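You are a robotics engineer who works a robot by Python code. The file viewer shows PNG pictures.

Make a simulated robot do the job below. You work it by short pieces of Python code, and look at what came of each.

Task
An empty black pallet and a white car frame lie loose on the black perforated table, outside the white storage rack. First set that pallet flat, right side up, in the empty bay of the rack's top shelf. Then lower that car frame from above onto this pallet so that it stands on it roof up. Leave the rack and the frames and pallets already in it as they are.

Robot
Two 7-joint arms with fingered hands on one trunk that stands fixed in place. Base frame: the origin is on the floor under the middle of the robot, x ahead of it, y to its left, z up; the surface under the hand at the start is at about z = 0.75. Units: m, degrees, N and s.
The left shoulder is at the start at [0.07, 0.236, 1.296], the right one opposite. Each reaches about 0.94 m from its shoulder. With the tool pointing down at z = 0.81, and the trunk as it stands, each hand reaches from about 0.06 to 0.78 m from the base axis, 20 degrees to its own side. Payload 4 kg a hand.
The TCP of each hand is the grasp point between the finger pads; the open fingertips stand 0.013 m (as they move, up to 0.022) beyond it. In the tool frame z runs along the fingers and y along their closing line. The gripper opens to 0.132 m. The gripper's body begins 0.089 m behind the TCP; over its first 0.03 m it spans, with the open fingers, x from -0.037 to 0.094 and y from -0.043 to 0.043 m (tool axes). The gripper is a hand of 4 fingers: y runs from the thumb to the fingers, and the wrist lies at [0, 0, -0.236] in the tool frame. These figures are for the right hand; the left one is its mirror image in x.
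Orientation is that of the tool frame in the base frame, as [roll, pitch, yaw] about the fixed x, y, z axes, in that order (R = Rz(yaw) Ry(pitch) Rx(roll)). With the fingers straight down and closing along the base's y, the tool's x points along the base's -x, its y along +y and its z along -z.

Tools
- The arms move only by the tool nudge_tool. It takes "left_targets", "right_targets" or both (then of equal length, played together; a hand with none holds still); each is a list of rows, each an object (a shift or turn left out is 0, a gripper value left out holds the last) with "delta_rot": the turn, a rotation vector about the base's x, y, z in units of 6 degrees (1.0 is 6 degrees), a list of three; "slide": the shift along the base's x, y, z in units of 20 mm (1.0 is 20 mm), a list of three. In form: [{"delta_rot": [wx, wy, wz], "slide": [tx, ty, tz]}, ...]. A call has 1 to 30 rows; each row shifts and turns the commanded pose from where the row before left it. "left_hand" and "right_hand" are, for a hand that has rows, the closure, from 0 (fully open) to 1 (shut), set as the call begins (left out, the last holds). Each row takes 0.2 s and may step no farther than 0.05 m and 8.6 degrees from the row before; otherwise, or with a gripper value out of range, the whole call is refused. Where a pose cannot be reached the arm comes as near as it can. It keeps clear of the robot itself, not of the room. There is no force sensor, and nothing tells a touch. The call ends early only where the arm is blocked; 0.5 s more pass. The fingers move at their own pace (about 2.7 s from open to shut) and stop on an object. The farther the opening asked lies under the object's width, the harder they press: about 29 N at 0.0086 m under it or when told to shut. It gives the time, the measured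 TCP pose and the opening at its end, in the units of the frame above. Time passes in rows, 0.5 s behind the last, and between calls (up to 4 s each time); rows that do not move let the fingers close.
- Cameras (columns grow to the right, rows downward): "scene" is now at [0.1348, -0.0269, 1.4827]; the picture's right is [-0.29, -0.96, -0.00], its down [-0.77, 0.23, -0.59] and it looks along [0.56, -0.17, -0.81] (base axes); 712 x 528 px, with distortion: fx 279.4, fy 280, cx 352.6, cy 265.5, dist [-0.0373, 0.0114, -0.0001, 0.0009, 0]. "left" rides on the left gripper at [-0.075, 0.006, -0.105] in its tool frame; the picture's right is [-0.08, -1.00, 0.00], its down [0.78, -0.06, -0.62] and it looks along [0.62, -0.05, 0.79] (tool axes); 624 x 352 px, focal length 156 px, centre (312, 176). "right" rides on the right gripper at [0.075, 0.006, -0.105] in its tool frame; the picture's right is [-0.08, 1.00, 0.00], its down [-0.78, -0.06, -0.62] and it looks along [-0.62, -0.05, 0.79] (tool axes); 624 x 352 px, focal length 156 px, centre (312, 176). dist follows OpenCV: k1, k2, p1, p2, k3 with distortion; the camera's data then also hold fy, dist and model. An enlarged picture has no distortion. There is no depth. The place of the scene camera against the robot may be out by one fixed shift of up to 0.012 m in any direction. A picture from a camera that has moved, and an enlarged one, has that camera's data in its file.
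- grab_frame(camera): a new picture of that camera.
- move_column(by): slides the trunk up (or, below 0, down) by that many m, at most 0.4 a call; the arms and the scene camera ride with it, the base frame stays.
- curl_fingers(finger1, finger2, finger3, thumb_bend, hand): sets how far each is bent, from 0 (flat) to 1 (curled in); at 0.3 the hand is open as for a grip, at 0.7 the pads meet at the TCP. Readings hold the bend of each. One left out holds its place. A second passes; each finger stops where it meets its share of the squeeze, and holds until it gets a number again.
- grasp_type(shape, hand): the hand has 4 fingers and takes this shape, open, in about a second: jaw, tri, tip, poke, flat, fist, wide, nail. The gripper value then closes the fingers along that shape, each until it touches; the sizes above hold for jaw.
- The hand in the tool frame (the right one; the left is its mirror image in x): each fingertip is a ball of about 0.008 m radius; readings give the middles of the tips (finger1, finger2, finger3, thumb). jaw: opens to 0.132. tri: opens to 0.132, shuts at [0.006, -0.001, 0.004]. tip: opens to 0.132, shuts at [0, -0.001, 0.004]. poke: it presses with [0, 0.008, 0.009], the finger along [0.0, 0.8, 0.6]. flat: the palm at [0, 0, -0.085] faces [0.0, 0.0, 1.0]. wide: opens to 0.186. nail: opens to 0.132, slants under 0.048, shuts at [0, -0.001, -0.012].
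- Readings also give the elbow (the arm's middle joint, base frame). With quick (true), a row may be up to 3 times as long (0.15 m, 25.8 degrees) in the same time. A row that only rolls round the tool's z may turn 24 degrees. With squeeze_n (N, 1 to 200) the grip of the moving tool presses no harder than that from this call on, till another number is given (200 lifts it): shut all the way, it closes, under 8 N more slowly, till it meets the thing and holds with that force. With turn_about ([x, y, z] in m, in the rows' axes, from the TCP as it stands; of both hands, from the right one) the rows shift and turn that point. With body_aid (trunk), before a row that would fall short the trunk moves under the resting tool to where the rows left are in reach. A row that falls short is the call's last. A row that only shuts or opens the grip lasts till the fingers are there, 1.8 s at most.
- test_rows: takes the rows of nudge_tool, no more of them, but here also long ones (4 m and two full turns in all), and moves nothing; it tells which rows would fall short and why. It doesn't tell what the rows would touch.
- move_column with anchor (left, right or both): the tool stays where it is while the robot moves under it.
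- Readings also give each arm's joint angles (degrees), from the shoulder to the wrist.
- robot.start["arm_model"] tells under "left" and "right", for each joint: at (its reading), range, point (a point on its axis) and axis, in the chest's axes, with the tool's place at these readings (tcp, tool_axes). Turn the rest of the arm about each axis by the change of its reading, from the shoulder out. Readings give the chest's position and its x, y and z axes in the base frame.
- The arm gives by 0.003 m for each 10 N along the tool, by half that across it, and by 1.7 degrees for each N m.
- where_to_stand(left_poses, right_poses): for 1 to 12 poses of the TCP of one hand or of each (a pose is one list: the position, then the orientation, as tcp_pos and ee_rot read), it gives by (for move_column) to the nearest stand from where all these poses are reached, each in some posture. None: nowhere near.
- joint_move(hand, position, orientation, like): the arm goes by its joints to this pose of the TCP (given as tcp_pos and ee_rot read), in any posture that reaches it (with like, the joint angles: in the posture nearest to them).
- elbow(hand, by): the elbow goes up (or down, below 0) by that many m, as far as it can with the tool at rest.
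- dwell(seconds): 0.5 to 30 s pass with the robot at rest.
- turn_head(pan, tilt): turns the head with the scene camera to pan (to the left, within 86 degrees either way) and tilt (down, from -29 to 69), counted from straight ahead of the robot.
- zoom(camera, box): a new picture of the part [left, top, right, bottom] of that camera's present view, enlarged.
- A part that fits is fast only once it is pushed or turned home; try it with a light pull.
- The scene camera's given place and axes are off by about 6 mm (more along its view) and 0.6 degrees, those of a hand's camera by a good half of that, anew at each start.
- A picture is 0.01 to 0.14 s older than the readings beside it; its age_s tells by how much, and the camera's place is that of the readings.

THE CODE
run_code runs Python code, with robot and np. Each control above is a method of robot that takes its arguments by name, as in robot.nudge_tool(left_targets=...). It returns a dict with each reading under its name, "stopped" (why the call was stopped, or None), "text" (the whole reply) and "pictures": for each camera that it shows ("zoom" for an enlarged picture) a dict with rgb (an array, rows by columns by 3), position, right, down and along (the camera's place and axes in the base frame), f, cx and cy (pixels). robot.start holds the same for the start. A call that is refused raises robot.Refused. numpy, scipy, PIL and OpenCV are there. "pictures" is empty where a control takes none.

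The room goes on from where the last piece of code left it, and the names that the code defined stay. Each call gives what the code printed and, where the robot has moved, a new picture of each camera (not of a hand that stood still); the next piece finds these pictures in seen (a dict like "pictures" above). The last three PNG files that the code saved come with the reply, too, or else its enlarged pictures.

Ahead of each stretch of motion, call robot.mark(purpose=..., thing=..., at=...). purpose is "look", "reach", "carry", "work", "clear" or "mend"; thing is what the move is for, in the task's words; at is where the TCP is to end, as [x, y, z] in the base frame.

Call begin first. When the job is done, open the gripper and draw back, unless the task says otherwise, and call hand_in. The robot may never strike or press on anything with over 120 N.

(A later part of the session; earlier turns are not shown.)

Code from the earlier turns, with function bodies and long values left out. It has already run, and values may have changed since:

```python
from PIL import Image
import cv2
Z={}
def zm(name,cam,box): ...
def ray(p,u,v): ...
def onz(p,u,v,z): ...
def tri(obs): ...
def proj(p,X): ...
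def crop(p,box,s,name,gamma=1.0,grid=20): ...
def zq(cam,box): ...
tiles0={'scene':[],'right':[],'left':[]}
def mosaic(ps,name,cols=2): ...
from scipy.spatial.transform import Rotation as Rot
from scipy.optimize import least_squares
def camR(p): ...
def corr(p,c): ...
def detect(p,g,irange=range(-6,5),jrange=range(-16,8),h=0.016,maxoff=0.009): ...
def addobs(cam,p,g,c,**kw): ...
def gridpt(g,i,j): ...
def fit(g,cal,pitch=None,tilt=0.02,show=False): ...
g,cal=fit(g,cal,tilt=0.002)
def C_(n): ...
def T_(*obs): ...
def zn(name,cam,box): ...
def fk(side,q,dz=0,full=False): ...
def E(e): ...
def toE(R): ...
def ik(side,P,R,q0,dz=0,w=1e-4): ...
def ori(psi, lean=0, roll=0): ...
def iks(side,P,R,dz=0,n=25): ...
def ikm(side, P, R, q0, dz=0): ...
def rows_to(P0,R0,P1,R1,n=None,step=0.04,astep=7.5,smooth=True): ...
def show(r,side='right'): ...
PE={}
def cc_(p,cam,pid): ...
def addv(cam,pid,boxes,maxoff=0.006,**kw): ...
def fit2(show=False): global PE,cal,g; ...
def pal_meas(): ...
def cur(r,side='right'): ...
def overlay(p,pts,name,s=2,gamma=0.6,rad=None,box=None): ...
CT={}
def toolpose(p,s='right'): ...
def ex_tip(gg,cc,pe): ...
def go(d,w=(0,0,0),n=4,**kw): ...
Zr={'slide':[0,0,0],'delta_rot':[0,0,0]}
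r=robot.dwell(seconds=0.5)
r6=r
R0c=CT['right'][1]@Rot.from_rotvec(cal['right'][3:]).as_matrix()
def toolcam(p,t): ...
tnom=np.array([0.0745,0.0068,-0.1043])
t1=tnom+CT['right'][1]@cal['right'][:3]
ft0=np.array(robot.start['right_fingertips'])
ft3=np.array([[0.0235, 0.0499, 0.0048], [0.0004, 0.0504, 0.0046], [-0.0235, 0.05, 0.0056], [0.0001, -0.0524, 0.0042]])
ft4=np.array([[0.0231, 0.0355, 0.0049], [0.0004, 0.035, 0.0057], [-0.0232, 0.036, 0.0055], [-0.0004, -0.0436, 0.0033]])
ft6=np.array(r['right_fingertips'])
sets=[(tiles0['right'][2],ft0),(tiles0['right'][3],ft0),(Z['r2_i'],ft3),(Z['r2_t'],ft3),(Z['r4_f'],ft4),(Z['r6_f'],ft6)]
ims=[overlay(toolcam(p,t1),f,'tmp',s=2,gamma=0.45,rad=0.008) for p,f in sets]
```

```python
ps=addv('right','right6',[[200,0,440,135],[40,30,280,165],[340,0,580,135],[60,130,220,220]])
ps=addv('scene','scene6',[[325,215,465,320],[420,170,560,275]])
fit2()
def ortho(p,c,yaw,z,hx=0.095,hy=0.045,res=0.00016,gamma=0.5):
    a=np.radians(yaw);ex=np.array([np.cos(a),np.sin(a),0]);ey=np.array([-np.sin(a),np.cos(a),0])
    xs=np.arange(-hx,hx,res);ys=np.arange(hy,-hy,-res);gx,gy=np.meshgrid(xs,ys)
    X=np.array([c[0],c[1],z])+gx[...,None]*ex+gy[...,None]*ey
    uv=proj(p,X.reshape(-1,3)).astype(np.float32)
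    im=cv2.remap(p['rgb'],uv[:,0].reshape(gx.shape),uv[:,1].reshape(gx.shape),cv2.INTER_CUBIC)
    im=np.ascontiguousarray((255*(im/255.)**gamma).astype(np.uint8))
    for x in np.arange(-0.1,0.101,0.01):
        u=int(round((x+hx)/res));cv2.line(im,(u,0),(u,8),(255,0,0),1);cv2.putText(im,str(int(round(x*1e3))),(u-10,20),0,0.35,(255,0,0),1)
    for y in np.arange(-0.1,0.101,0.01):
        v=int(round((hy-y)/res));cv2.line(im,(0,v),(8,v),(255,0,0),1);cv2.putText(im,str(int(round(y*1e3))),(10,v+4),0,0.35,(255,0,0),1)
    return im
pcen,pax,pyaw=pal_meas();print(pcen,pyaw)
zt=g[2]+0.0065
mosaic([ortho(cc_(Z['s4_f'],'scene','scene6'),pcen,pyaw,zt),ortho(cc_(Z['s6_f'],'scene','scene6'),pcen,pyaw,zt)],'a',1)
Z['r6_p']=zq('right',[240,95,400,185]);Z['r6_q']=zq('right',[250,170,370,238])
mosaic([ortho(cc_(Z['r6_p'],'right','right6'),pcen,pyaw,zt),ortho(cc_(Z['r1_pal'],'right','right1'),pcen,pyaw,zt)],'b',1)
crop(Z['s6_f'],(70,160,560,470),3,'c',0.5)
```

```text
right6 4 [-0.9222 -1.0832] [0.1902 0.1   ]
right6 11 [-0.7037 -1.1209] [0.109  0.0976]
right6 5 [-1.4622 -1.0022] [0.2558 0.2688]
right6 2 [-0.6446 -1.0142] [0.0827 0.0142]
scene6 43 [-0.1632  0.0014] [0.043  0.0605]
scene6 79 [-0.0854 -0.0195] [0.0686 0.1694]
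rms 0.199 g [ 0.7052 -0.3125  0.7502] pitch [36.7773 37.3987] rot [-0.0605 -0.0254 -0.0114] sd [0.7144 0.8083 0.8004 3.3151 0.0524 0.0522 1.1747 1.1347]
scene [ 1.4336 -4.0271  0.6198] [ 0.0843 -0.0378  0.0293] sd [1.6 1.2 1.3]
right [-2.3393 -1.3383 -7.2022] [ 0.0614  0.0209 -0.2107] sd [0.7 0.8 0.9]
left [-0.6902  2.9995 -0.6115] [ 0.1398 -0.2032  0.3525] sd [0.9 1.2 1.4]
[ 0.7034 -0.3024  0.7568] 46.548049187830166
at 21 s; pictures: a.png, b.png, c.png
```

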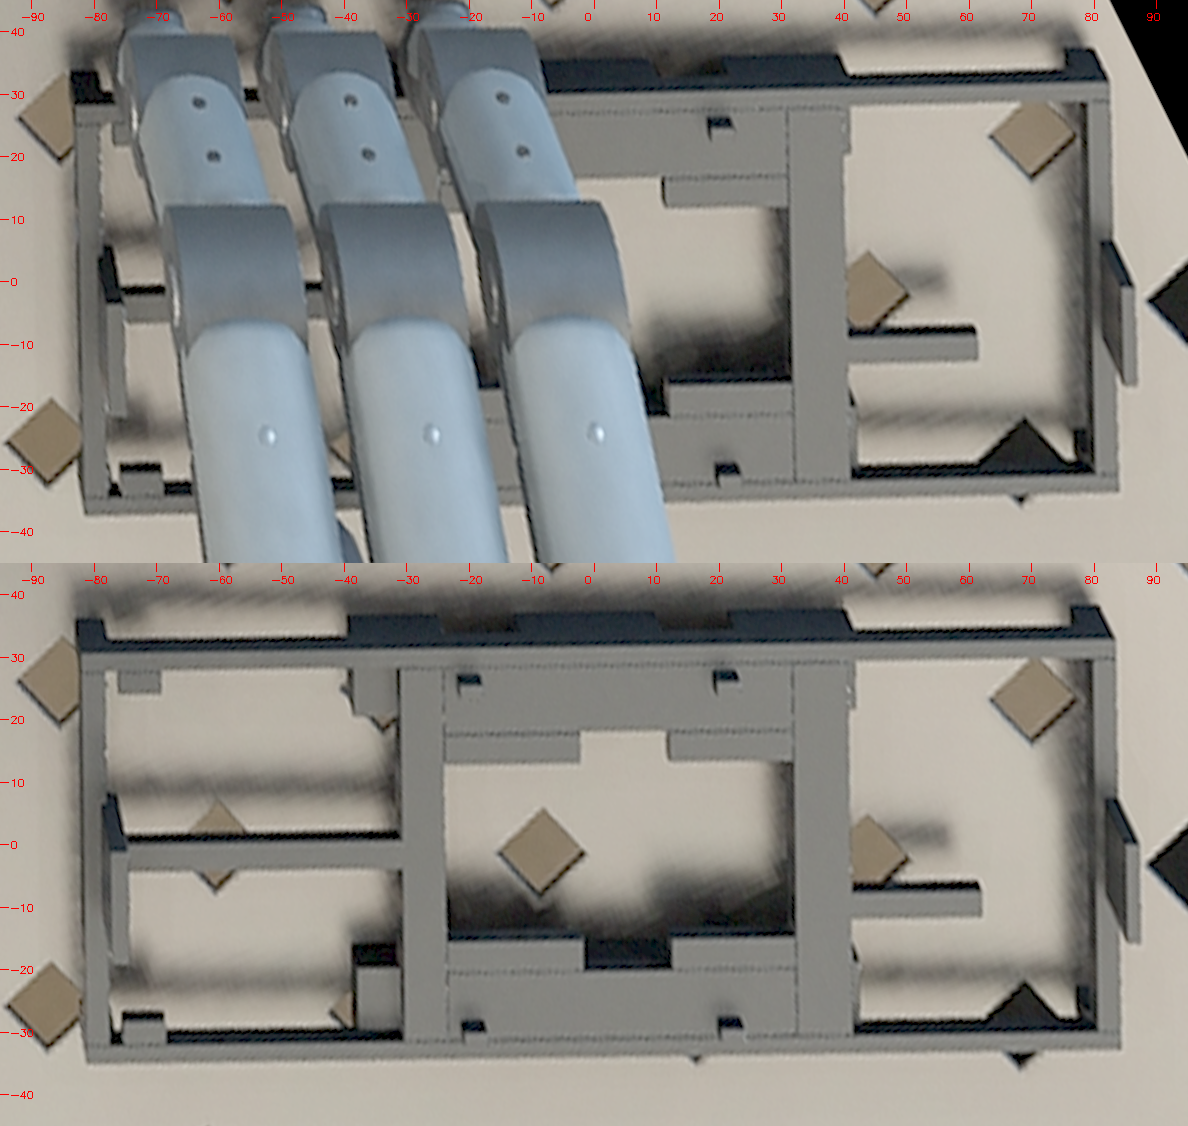

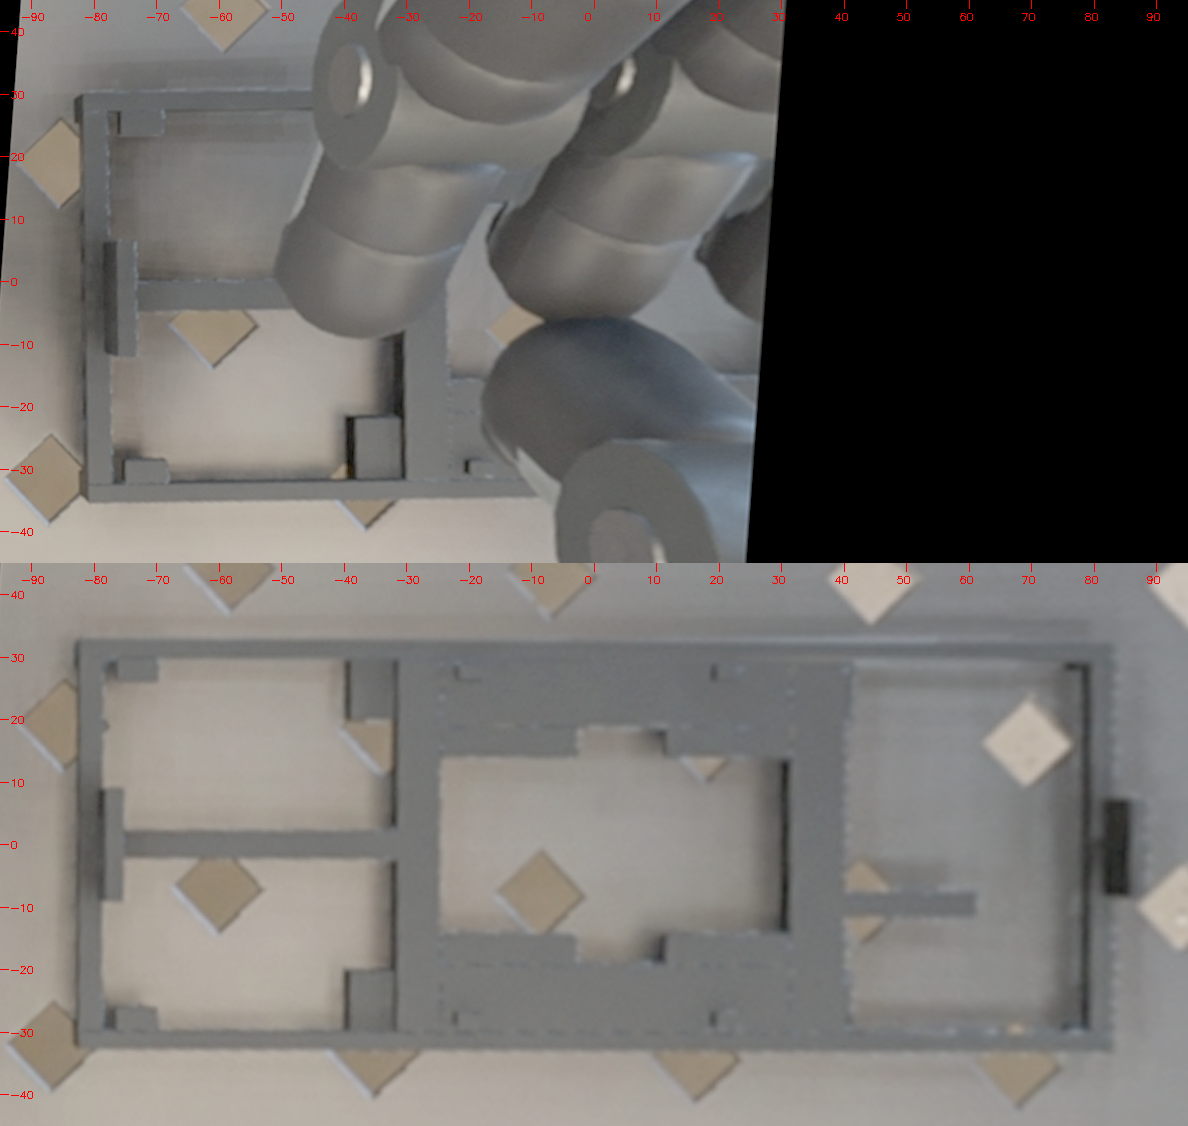

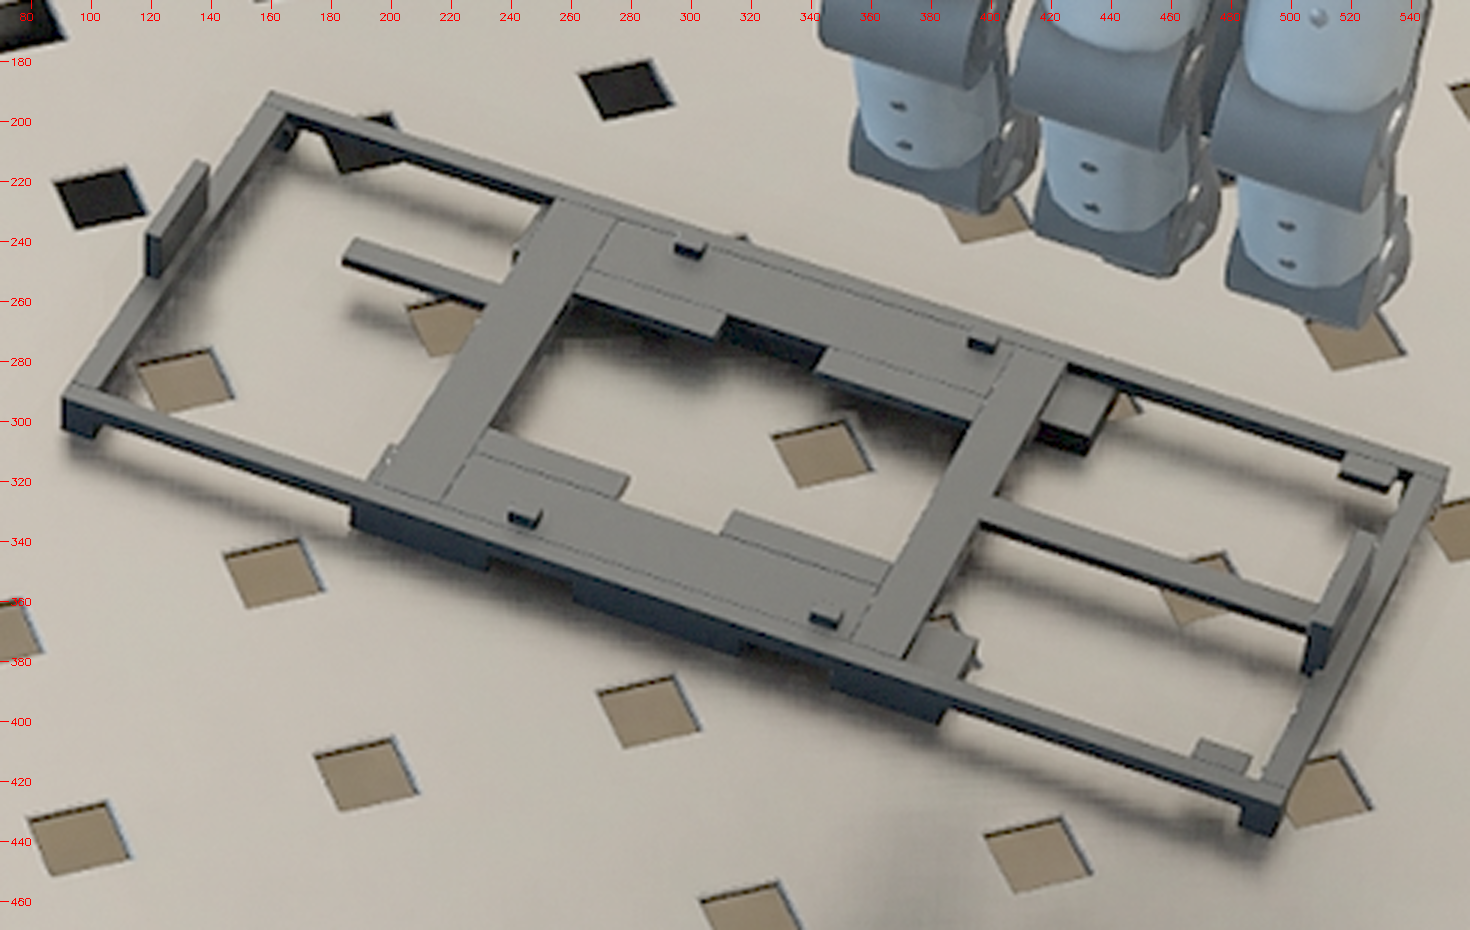

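```python
a=np.radians(pyaw);ey=np.array([-np.sin(a),np.cos(a),0])
pcen2=pcen+0.0006*pax-0.001*ey;pyaw2=pyaw+0.8
a=np.radians(pyaw2);pax2=np.array([np.cos(a),np.sin(a),0]);pey2=np.array([-np.sin(a),np.cos(a),0])
gp=pcen2-0.039*pax2+0.002*pey2;print(gp)
hov=[float(gp[0]),float(gp[1]),0.783]
P0,R0=cur(r6);P0=(P0+np.array([0.6713,-0.3349,0.8239]))/2
rows=rows_to(P0,R0,hov,ori(pyaw2,0,1.0),n=8)
print(robot.test_rows(right_targets=rows)['text'])
robot.mark(purpose='mend',thing='empty black pallet',at=[hov[0],hov[1],0.762])
r=robot.nudge_tool(right_targets=rows,right_hand=0.42);show(r)
ps=addv('right','right7',[[200,0,440,135],[40,30,280,165],[340,0,580,135],[60,130,220,220]])
fit2()
Z['r7_p']=zq('right',[215,110,425,228])
Image.fromarray(ortho(cc_(Z['r7_p'],'right','right7'),pcen2,pyaw2,g[2]+0.0067)).save('a.png')
def truetool(p,pid):
    q=cc_(p,'right',pid);Rt=camR(q)@R0c.T;return q['position']-Rt@t1,Rt
R0c=CT['right'][1]@Rot.from_rotvec(cal['right'][3:]).as_matrix();t1=tnom+CT['right'][1]@cal['right'][:3];print(t1)
Pt,Rt=truetool(Z['r7_p'],'right7');print(Pt,toE(Rt),'in pallet frame',np.array([pax2,pey2,[0,0,1]])@(Pt-pcen2)*1e3)
```

```text
[ 0.6766 -0.33    0.7568]
every row is in reach
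right fingertips at the last pose, as now bent (base frame): [[0.658, -0.345, 0.778], [0.673, -0.328, 0.777], [0.689, -0.311, 0.778], [0.684, -0.338, 0.779]]
stopped None t 22.5
  tcp_pos [0.6759, -0.3308, 0.7824]
  ee_rot [179.2, 0.0, -132.8]
  width 0.0762
  bend [0.47, 0.47, 0.47, 0.47]
  fingertips [[0.023, 0.0463, 0.0055], [0.0, 0.0461, 0.0055], [-0.0229, 0.0458, 0.0055], [0.0, -0.047, 0.0046]]
  joint angles [96.5, 25.7, -123.8, 50.5, -68.7, 24.3, -19.6]
  elbow [0.3934, -0.3618, 1.176]
  chest [0.0062, -0.0007, 1.1557] [[1.0, 0.0, -0.0048], [0.0, 1.0, 0.0007], [0.0048, -0.0007, 1.0]]
right7 0  
right7 9 [-1.8702  2.0902] [0.4196 0.3562]
right7 4 [-0.6     0.3573] [0.1269 0.2564]
right7 3 [-2.4019  2.14  ] [0.1647 0.2181]
rms 0.211 g [ 0.7052 -0.3125  0.7501] pitch [36.8254 37.4474] rot [-0.0368 -0.0106  0.0124] sd [0.7055 0.8059 0.8027 3.2848 0.0463 0.0458 1.1421 1.1012]
scene [ 1.6894 -4.1484 -0.5217] [ 0.0634 -0.0665  0.0209] sd [1.6 1.2 1.2]
right [-2.7865 -1.1217 -7.722 ] [ 0.0587  0.0356 -0.2044] sd [0.7 0.8 0.9]
left [-0.776   3.5759 -1.2308] [ 0.128  -0.2072  0.3206] sd [0.9 1.2 1.3]
[ 0.0803  0.0045 -0.1097]
[ 0.676  -0.3308  0.7828] [ 179.3364    0.0964 -132.8613] in pallet frame [-40.0207   1.8501  26.0421]
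at 23 s; pictures: scene, right, a.png
```

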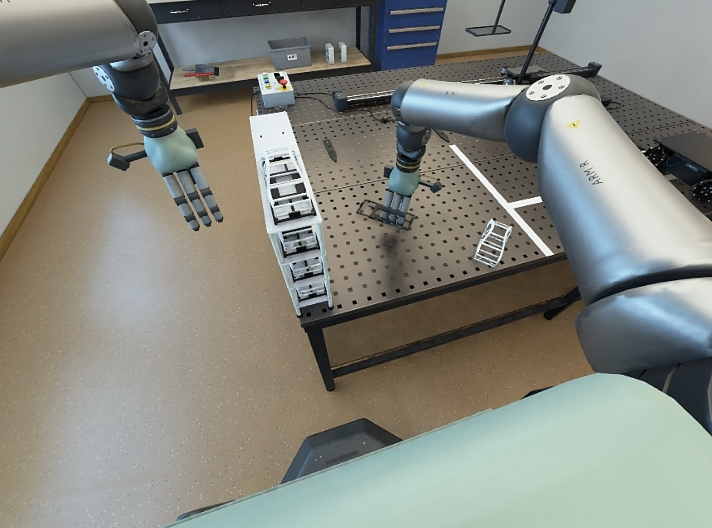

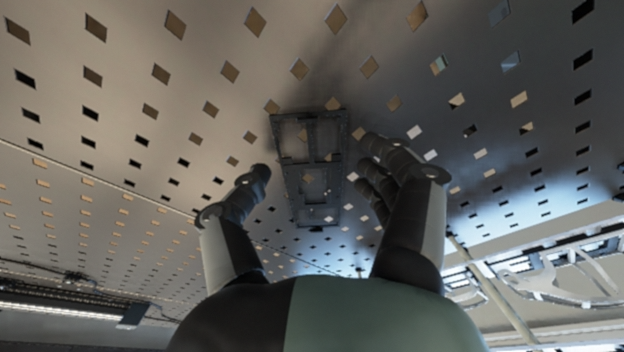

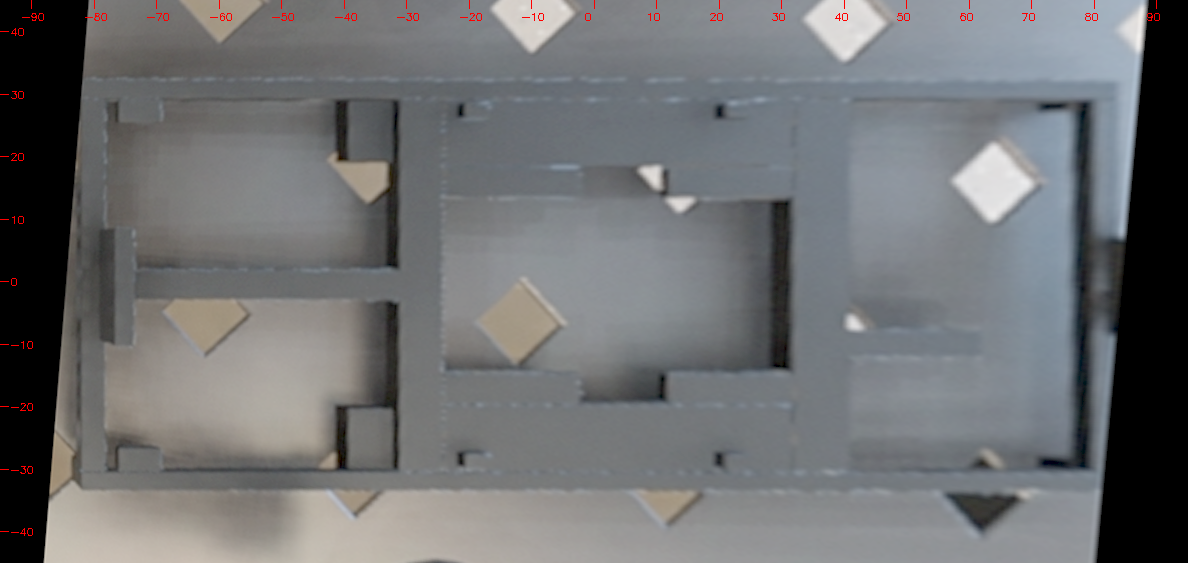

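```python
psig=np.array([.0009]*3+[.0015]*3)
r=go([0.0007,0.0007,-0.0208],0.3*pax2,n=4)
def pnp_grid(cam,pid,boxes):
    # pose of this view from the holes only (grid held fixed)
    obs=[]
    for it in range(2):
        obs=[]
        if it==0: ps=[zq(cam,b) for b in boxes]
        for p in ps:
            d=detect(cc_(p,cam,pid),g,maxoff=0.006)
            if len(d): obs.append((p,d))
        def f(x):
            return np.concatenate([((proj(corr(p,cal[cam]+x),gridpt(g,d[:,0],d[:,1]))-d[:,2:4])/0.5).ravel() for p,d in obs]+[x/psig])
        s=least_squares(f,PE.get(pid,np.zeros(6)),x_scale=1e-3,loss='soft_l1');PE[pid]=s.x
    print(pid,sum(len(d) for p,d in obs),'rms',np.sqrt(np.mean(s.fun**2))*.5,s.x[:3]*1e3,np.degrees(s.x[3:]))
    return ps
RB=[[160,0,480,180],[0,0,300,170],[330,0,624,166],[0,100,220,224]]
ps=pnp_grid('right','right8',RB)
Pt,Rt=truetool(ps[0],'right8');print(Pt,toE(Rt),'in pallet frame',np.array([pax2,pey2,[0,0,1]])@(Pt-pcen2)*1e3)
Z['s8_f']=zq('scene',[355,180,445,247]);Z['r8_f']=zq('right',[215,115,425,233])
crop(Z['s8_f'],(0,100,612,450),2,'a',0.6);crop(Z['r8_f'],(0,0,624,352),2,'b',0.45)
```

```text
stopped None t 23.6
  tcp_pos [0.6771, -0.3314, 0.7638]
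  ee_rot [179.2, -0.1, -132.8]
  width 0.0758
  bend [0.47, 0.47, 0.47, 0.47]
  fingertips [[0.023, 0.0463, 0.0055], [0.0, 0.0461, 0.0055], [-0.0229, 0.0458, 0.0055], [0.0, -0.047, 0.0046]]
  joint angles [94.1, 24.2, -124.4, 47.3, -67.4, 25.2, -20.4]
  elbow [0.3974, -0.3557, 1.1617]
  chest [0.0057, -0.0001, 1.1556] [[1.0, 0.0, -0.0043], [0.0, 1.0, 0.0005], [0.0043, -0.0005, 1.0]]
right8 20 rms 0.43623124013597275 [ 0.3177 -2.2658 -0.2239] [0.0119 0.1521 0.0425]
[ 0.6775 -0.3305  0.764 ] [ 178.9695   -0.0301 -132.8587] in pallet frame [-38.7945   0.9986   7.1672]
at 24 s; pictures: scene, right, a.png, b.png
```

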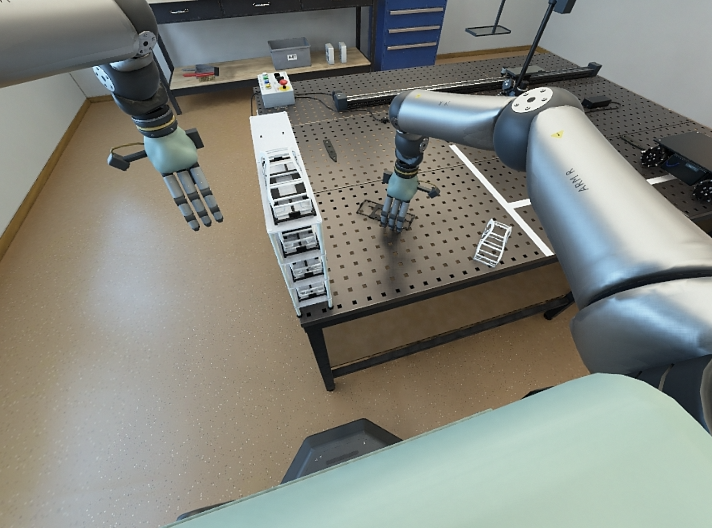

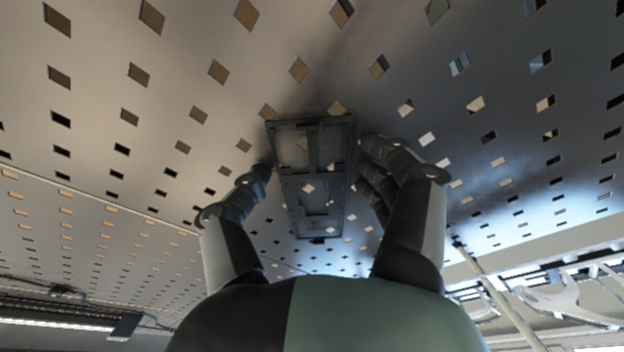

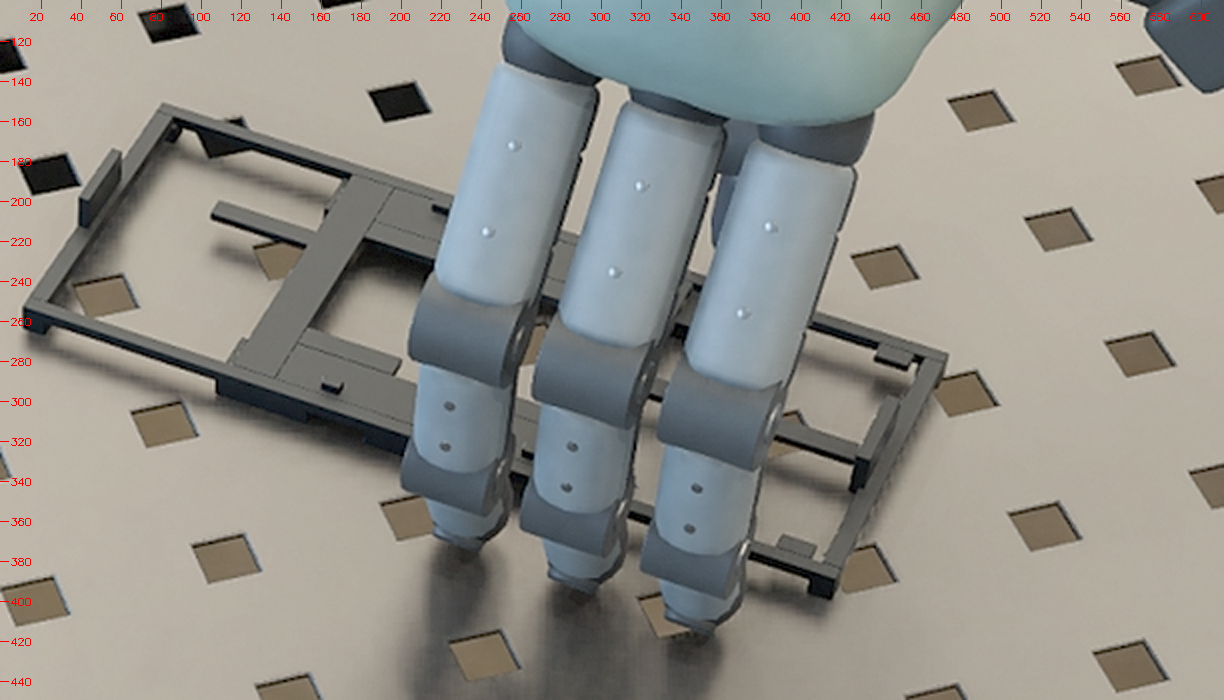

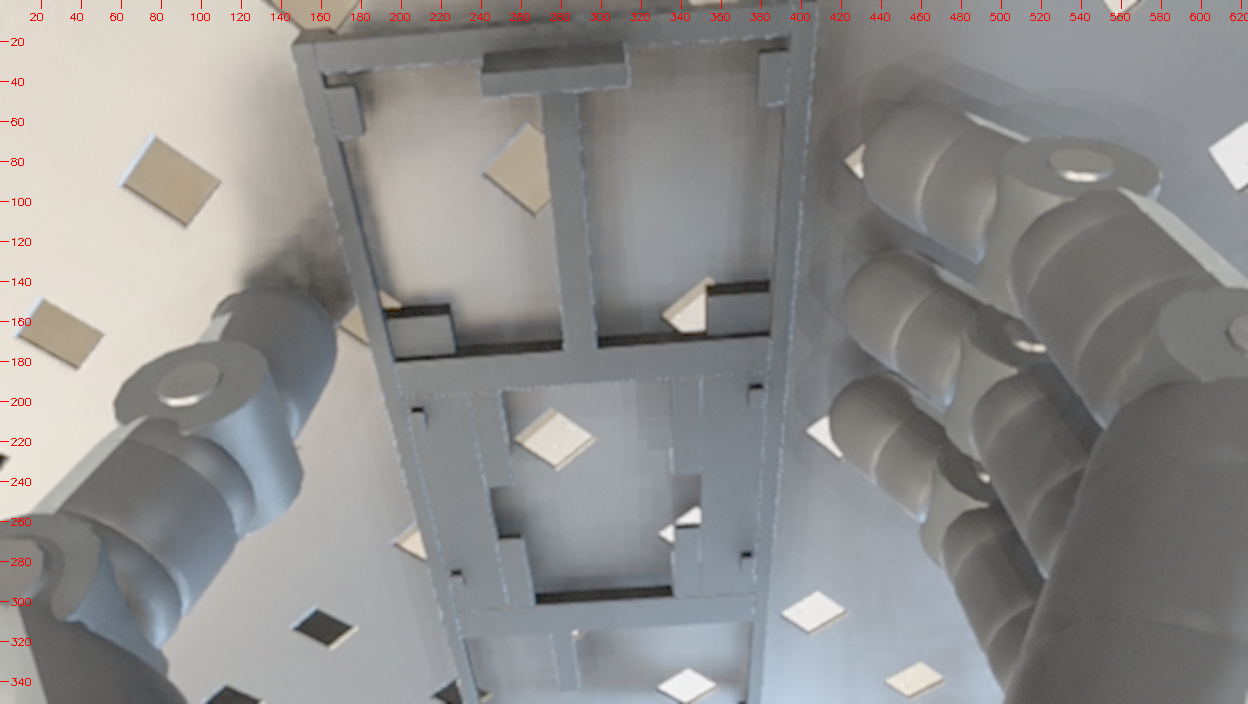

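```python
robot.mark(purpose='reach',thing='empty black pallet',at=[0.6775,-0.3305,0.7635])
r=robot.nudge_tool(right_targets=[{'slide':[0,0,0.04],'delta_rot':[0,0,0]}]+[Zr]*7,right_hand=1.0,squeeze_n=6);show(r)
Z['s9_f']=zq('scene',[355,180,445,247]);Z['r9_f']=zq('right',[215,115,425,233])
ps=pnp_grid('right','right9',RB)
Pt,Rt=truetool(ps[0],'right9');print(Pt,toE(Rt),'in pallet frame',np.array([pax2,pey2,[0,0,1]])@(Pt-pcen2)*1e3)
crop(Z['s9_f'],(0,100,612,450),2,'a',0.6);crop(Z['r9_f'],(0,0,624,352),2,'b',0.45)
```

```text
stopped None t 25.6
  tcp_pos [0.6776, -0.3314, 0.764]
  ee_rot [179.3, -0.1, -132.8]
  width 0.0609
  bend [0.53, 0.53, 0.53, 0.5]
  fingertips [[0.0232, 0.0359, 0.0055], [-0.0002, 0.0356, 0.0055], [-0.0233, 0.0356, 0.0045], [-0.0006, -0.0433, 0.0043]]
  joint angles [94.1, 24.3, -124.4, 47.4, -67.4, 25.0, -20.3]
  elbow [0.3978, -0.3526, 1.164]
  chest [0.0059, -0.0002, 1.1555] [[1.0, 0.0, -0.0044], [0.0, 1.0, 0.0005], [0.0044, -0.0005, 1.0]]
right9 23 rms 0.585453585206773 [ 0.627  -2.3629 -0.1243] [ 0.0222  0.053  -0.0372]
[ 0.6779 -0.3305  0.764 ] [ 179.1907   -0.0257 -132.8582] in pallet frame [-38.5025   0.7411   7.2497]
at 26 s; pictures: scene, right, a.png, b.png
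```

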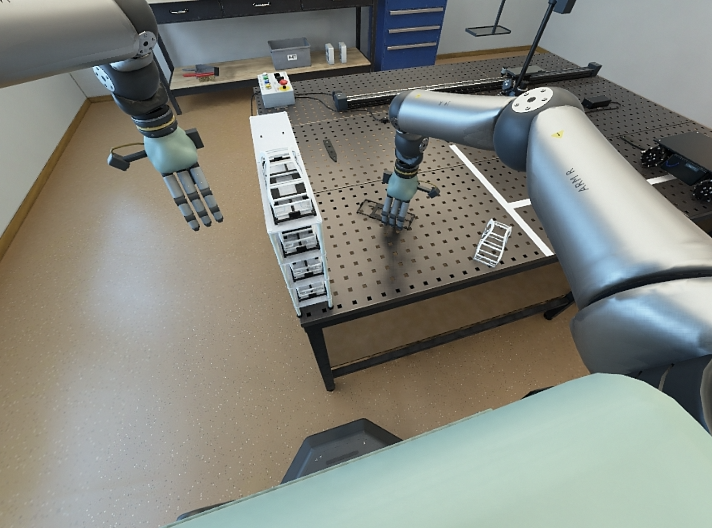

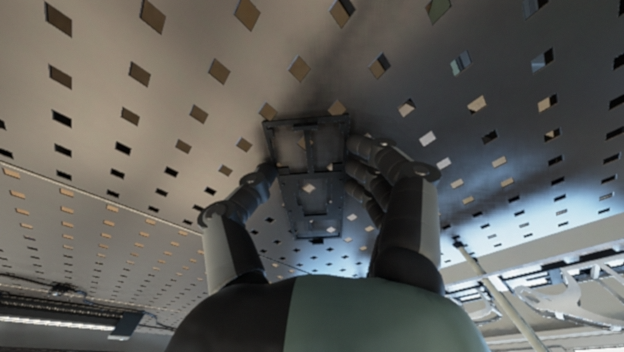

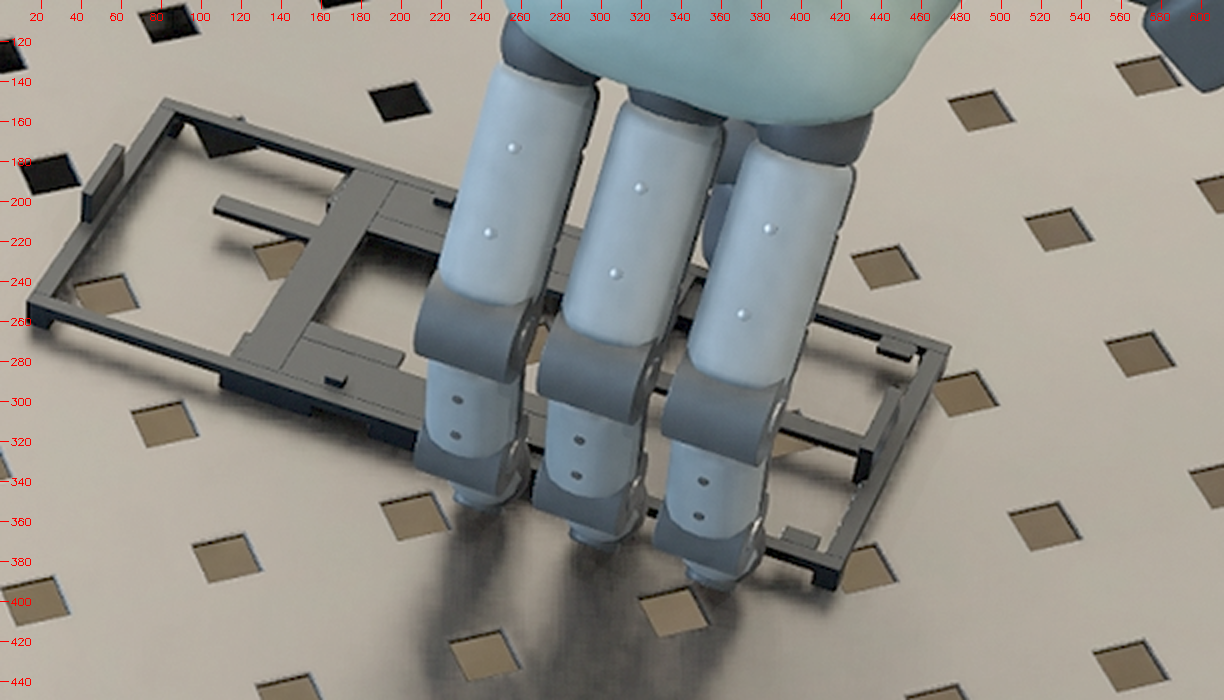

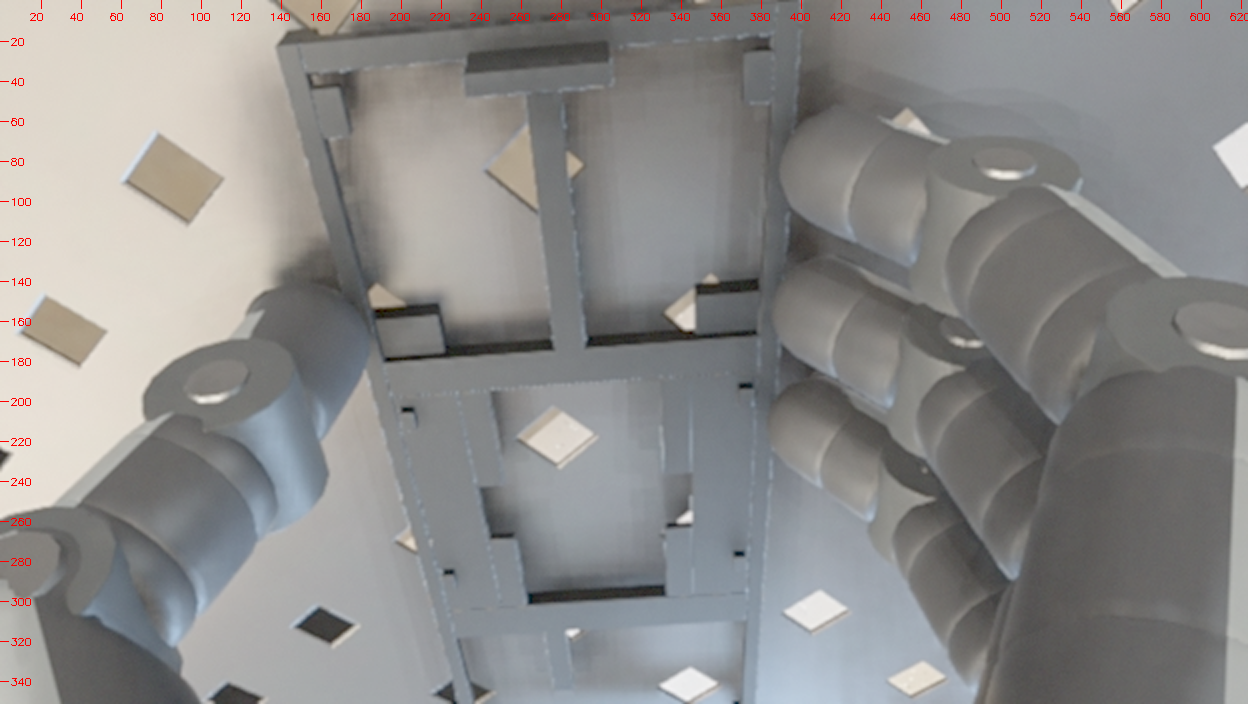

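```python
robot.mark(purpose='carry',thing='empty black pallet',at=[0.6778,-0.331,0.775])
r=robot.nudge_tool(right_targets=[{'slide':[0,0,z/20],'delta_rot':[0,0,0]} for z in [2,3,4,3]]);show(r)
Z['s10_f']=zq('scene',[350,175,440,242]);Z['r10_f']=zq('right',[215,115,425,233])
crop(Z['s10_f'],(0,100,612,450),2,'a',0.6);crop(Z['r10_f'],(0,0,624,352),2,'b',0.45)
```

```text
stopped None t 26.9
  tcp_pos [0.676, -0.3307, 0.7754]
  ee_rot [179.0, -0.1, -132.8]
  width 0.0422
  bend [0.57, 0.58, 0.58, 0.56]
  fingertips [[0.0231, 0.0283, 0.0067], [-0.0002, 0.028, 0.006], [-0.0227, 0.0278, 0.0059], [0.0, -0.0318, 0.0035]]
  joint angles [95.3, 24.5, -124.3, 47.9, -68.6, 25.5, -20.6]
  elbow [0.3959, -0.357, 1.1699]
  chest [0.0062, -0.0003, 1.1555] [[1.0, 0.0, -0.0048], [0.0, 1.0, 0.0006], [0.0048, -0.0006, 1.0]]
at 28 s; pictures: scene, right, a.png, b.png
```

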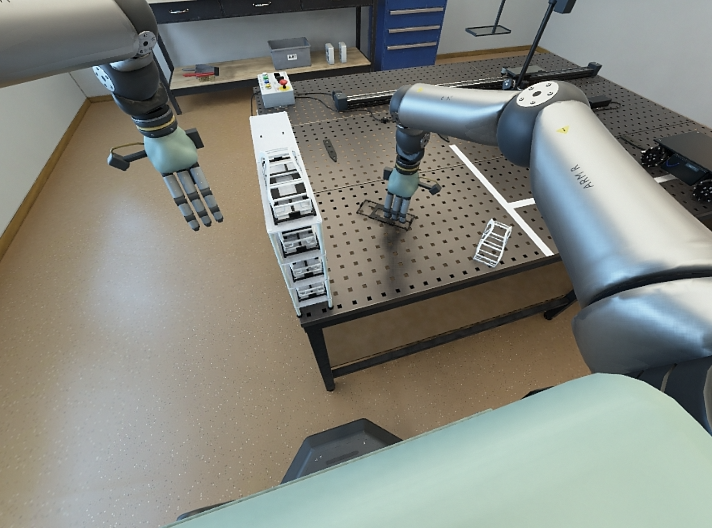

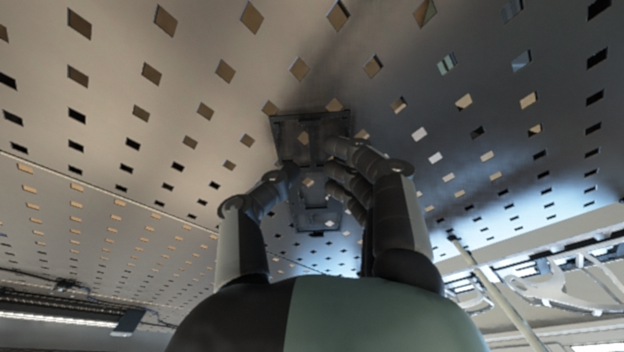

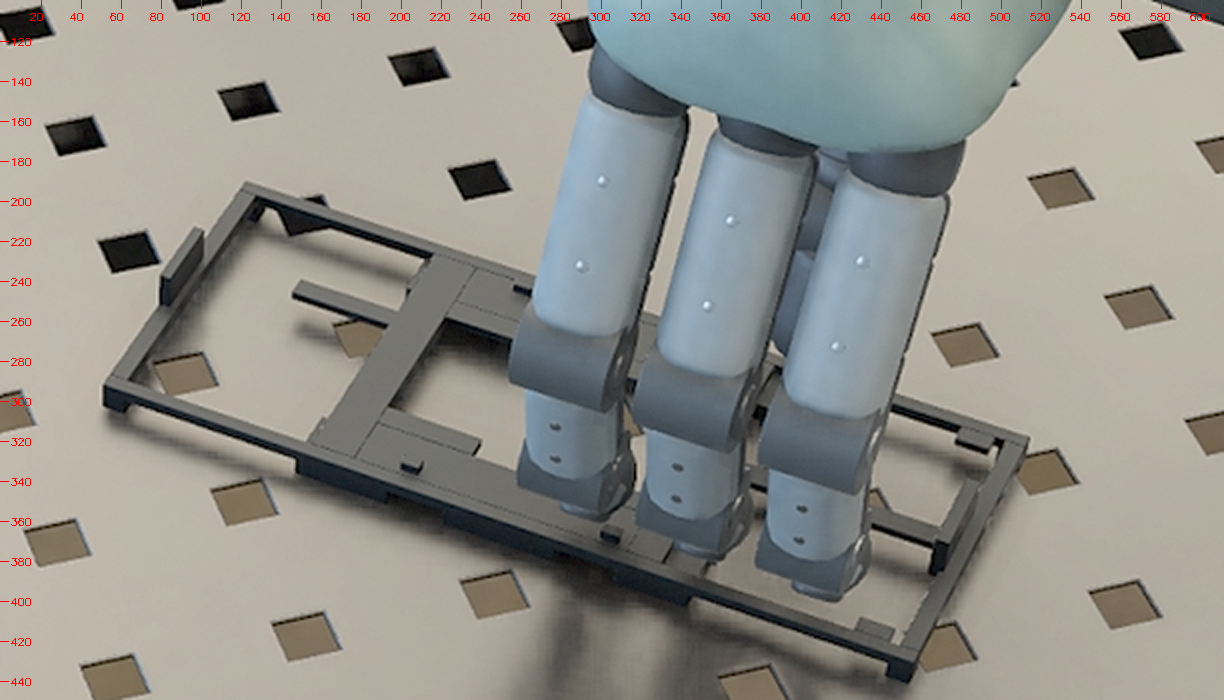

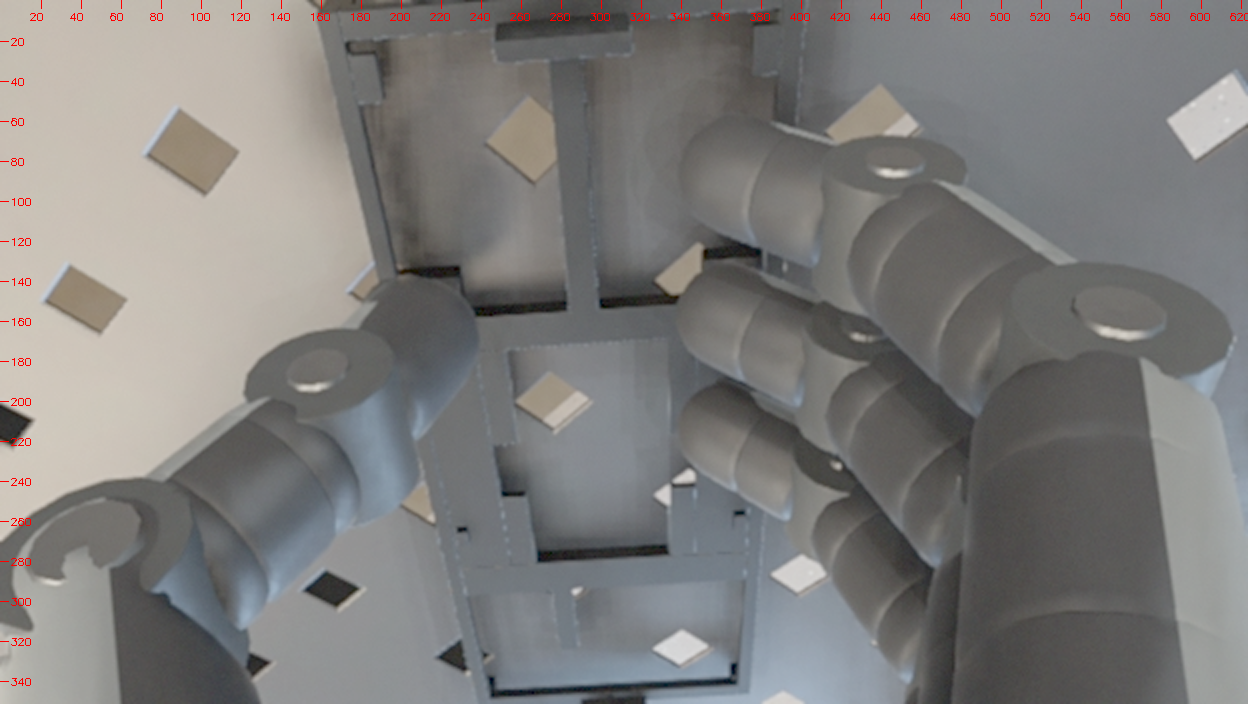

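```python
crop(tiles0['scene'][2],(60,0,220,110),5,'t1',0.6,grid=0)
crop(tiles0['scene'][3],(140,80,340,220),4,'t2',0.6,grid=0)
a=np.array(Image.open('t1.png'));b=np.array(Image.open('t2.png'))
mosaic([a[:550,:800],b[:550,:800]],'a')
p1=zq('left',[360,140,464,199]);p2=zq('left',[160,105,264,164]);p3=zq('right',[250,130,354,189]);p4=zq('scene',[165,190,245,250])
ims=[cv2.resize((255*(p['rgb']/255.)**0.5).astype(np.uint8),(780,440),interpolation=cv2.INTER_CUBIC) for p in [p1,p2,p3]]+[cv2.resize((255*(p4['rgb'][60:462]/255.)**0.6).astype(np.uint8),(780,440))]
mosaic(ims,'b')
Z['s10_e']=zq('scene',[330,250,470,354]);crop(Z['s10_e'],(0,0,712,526),2,'c',0.6)
```

```text
at 28 s; pictures: a.png, b.png, c.png
```

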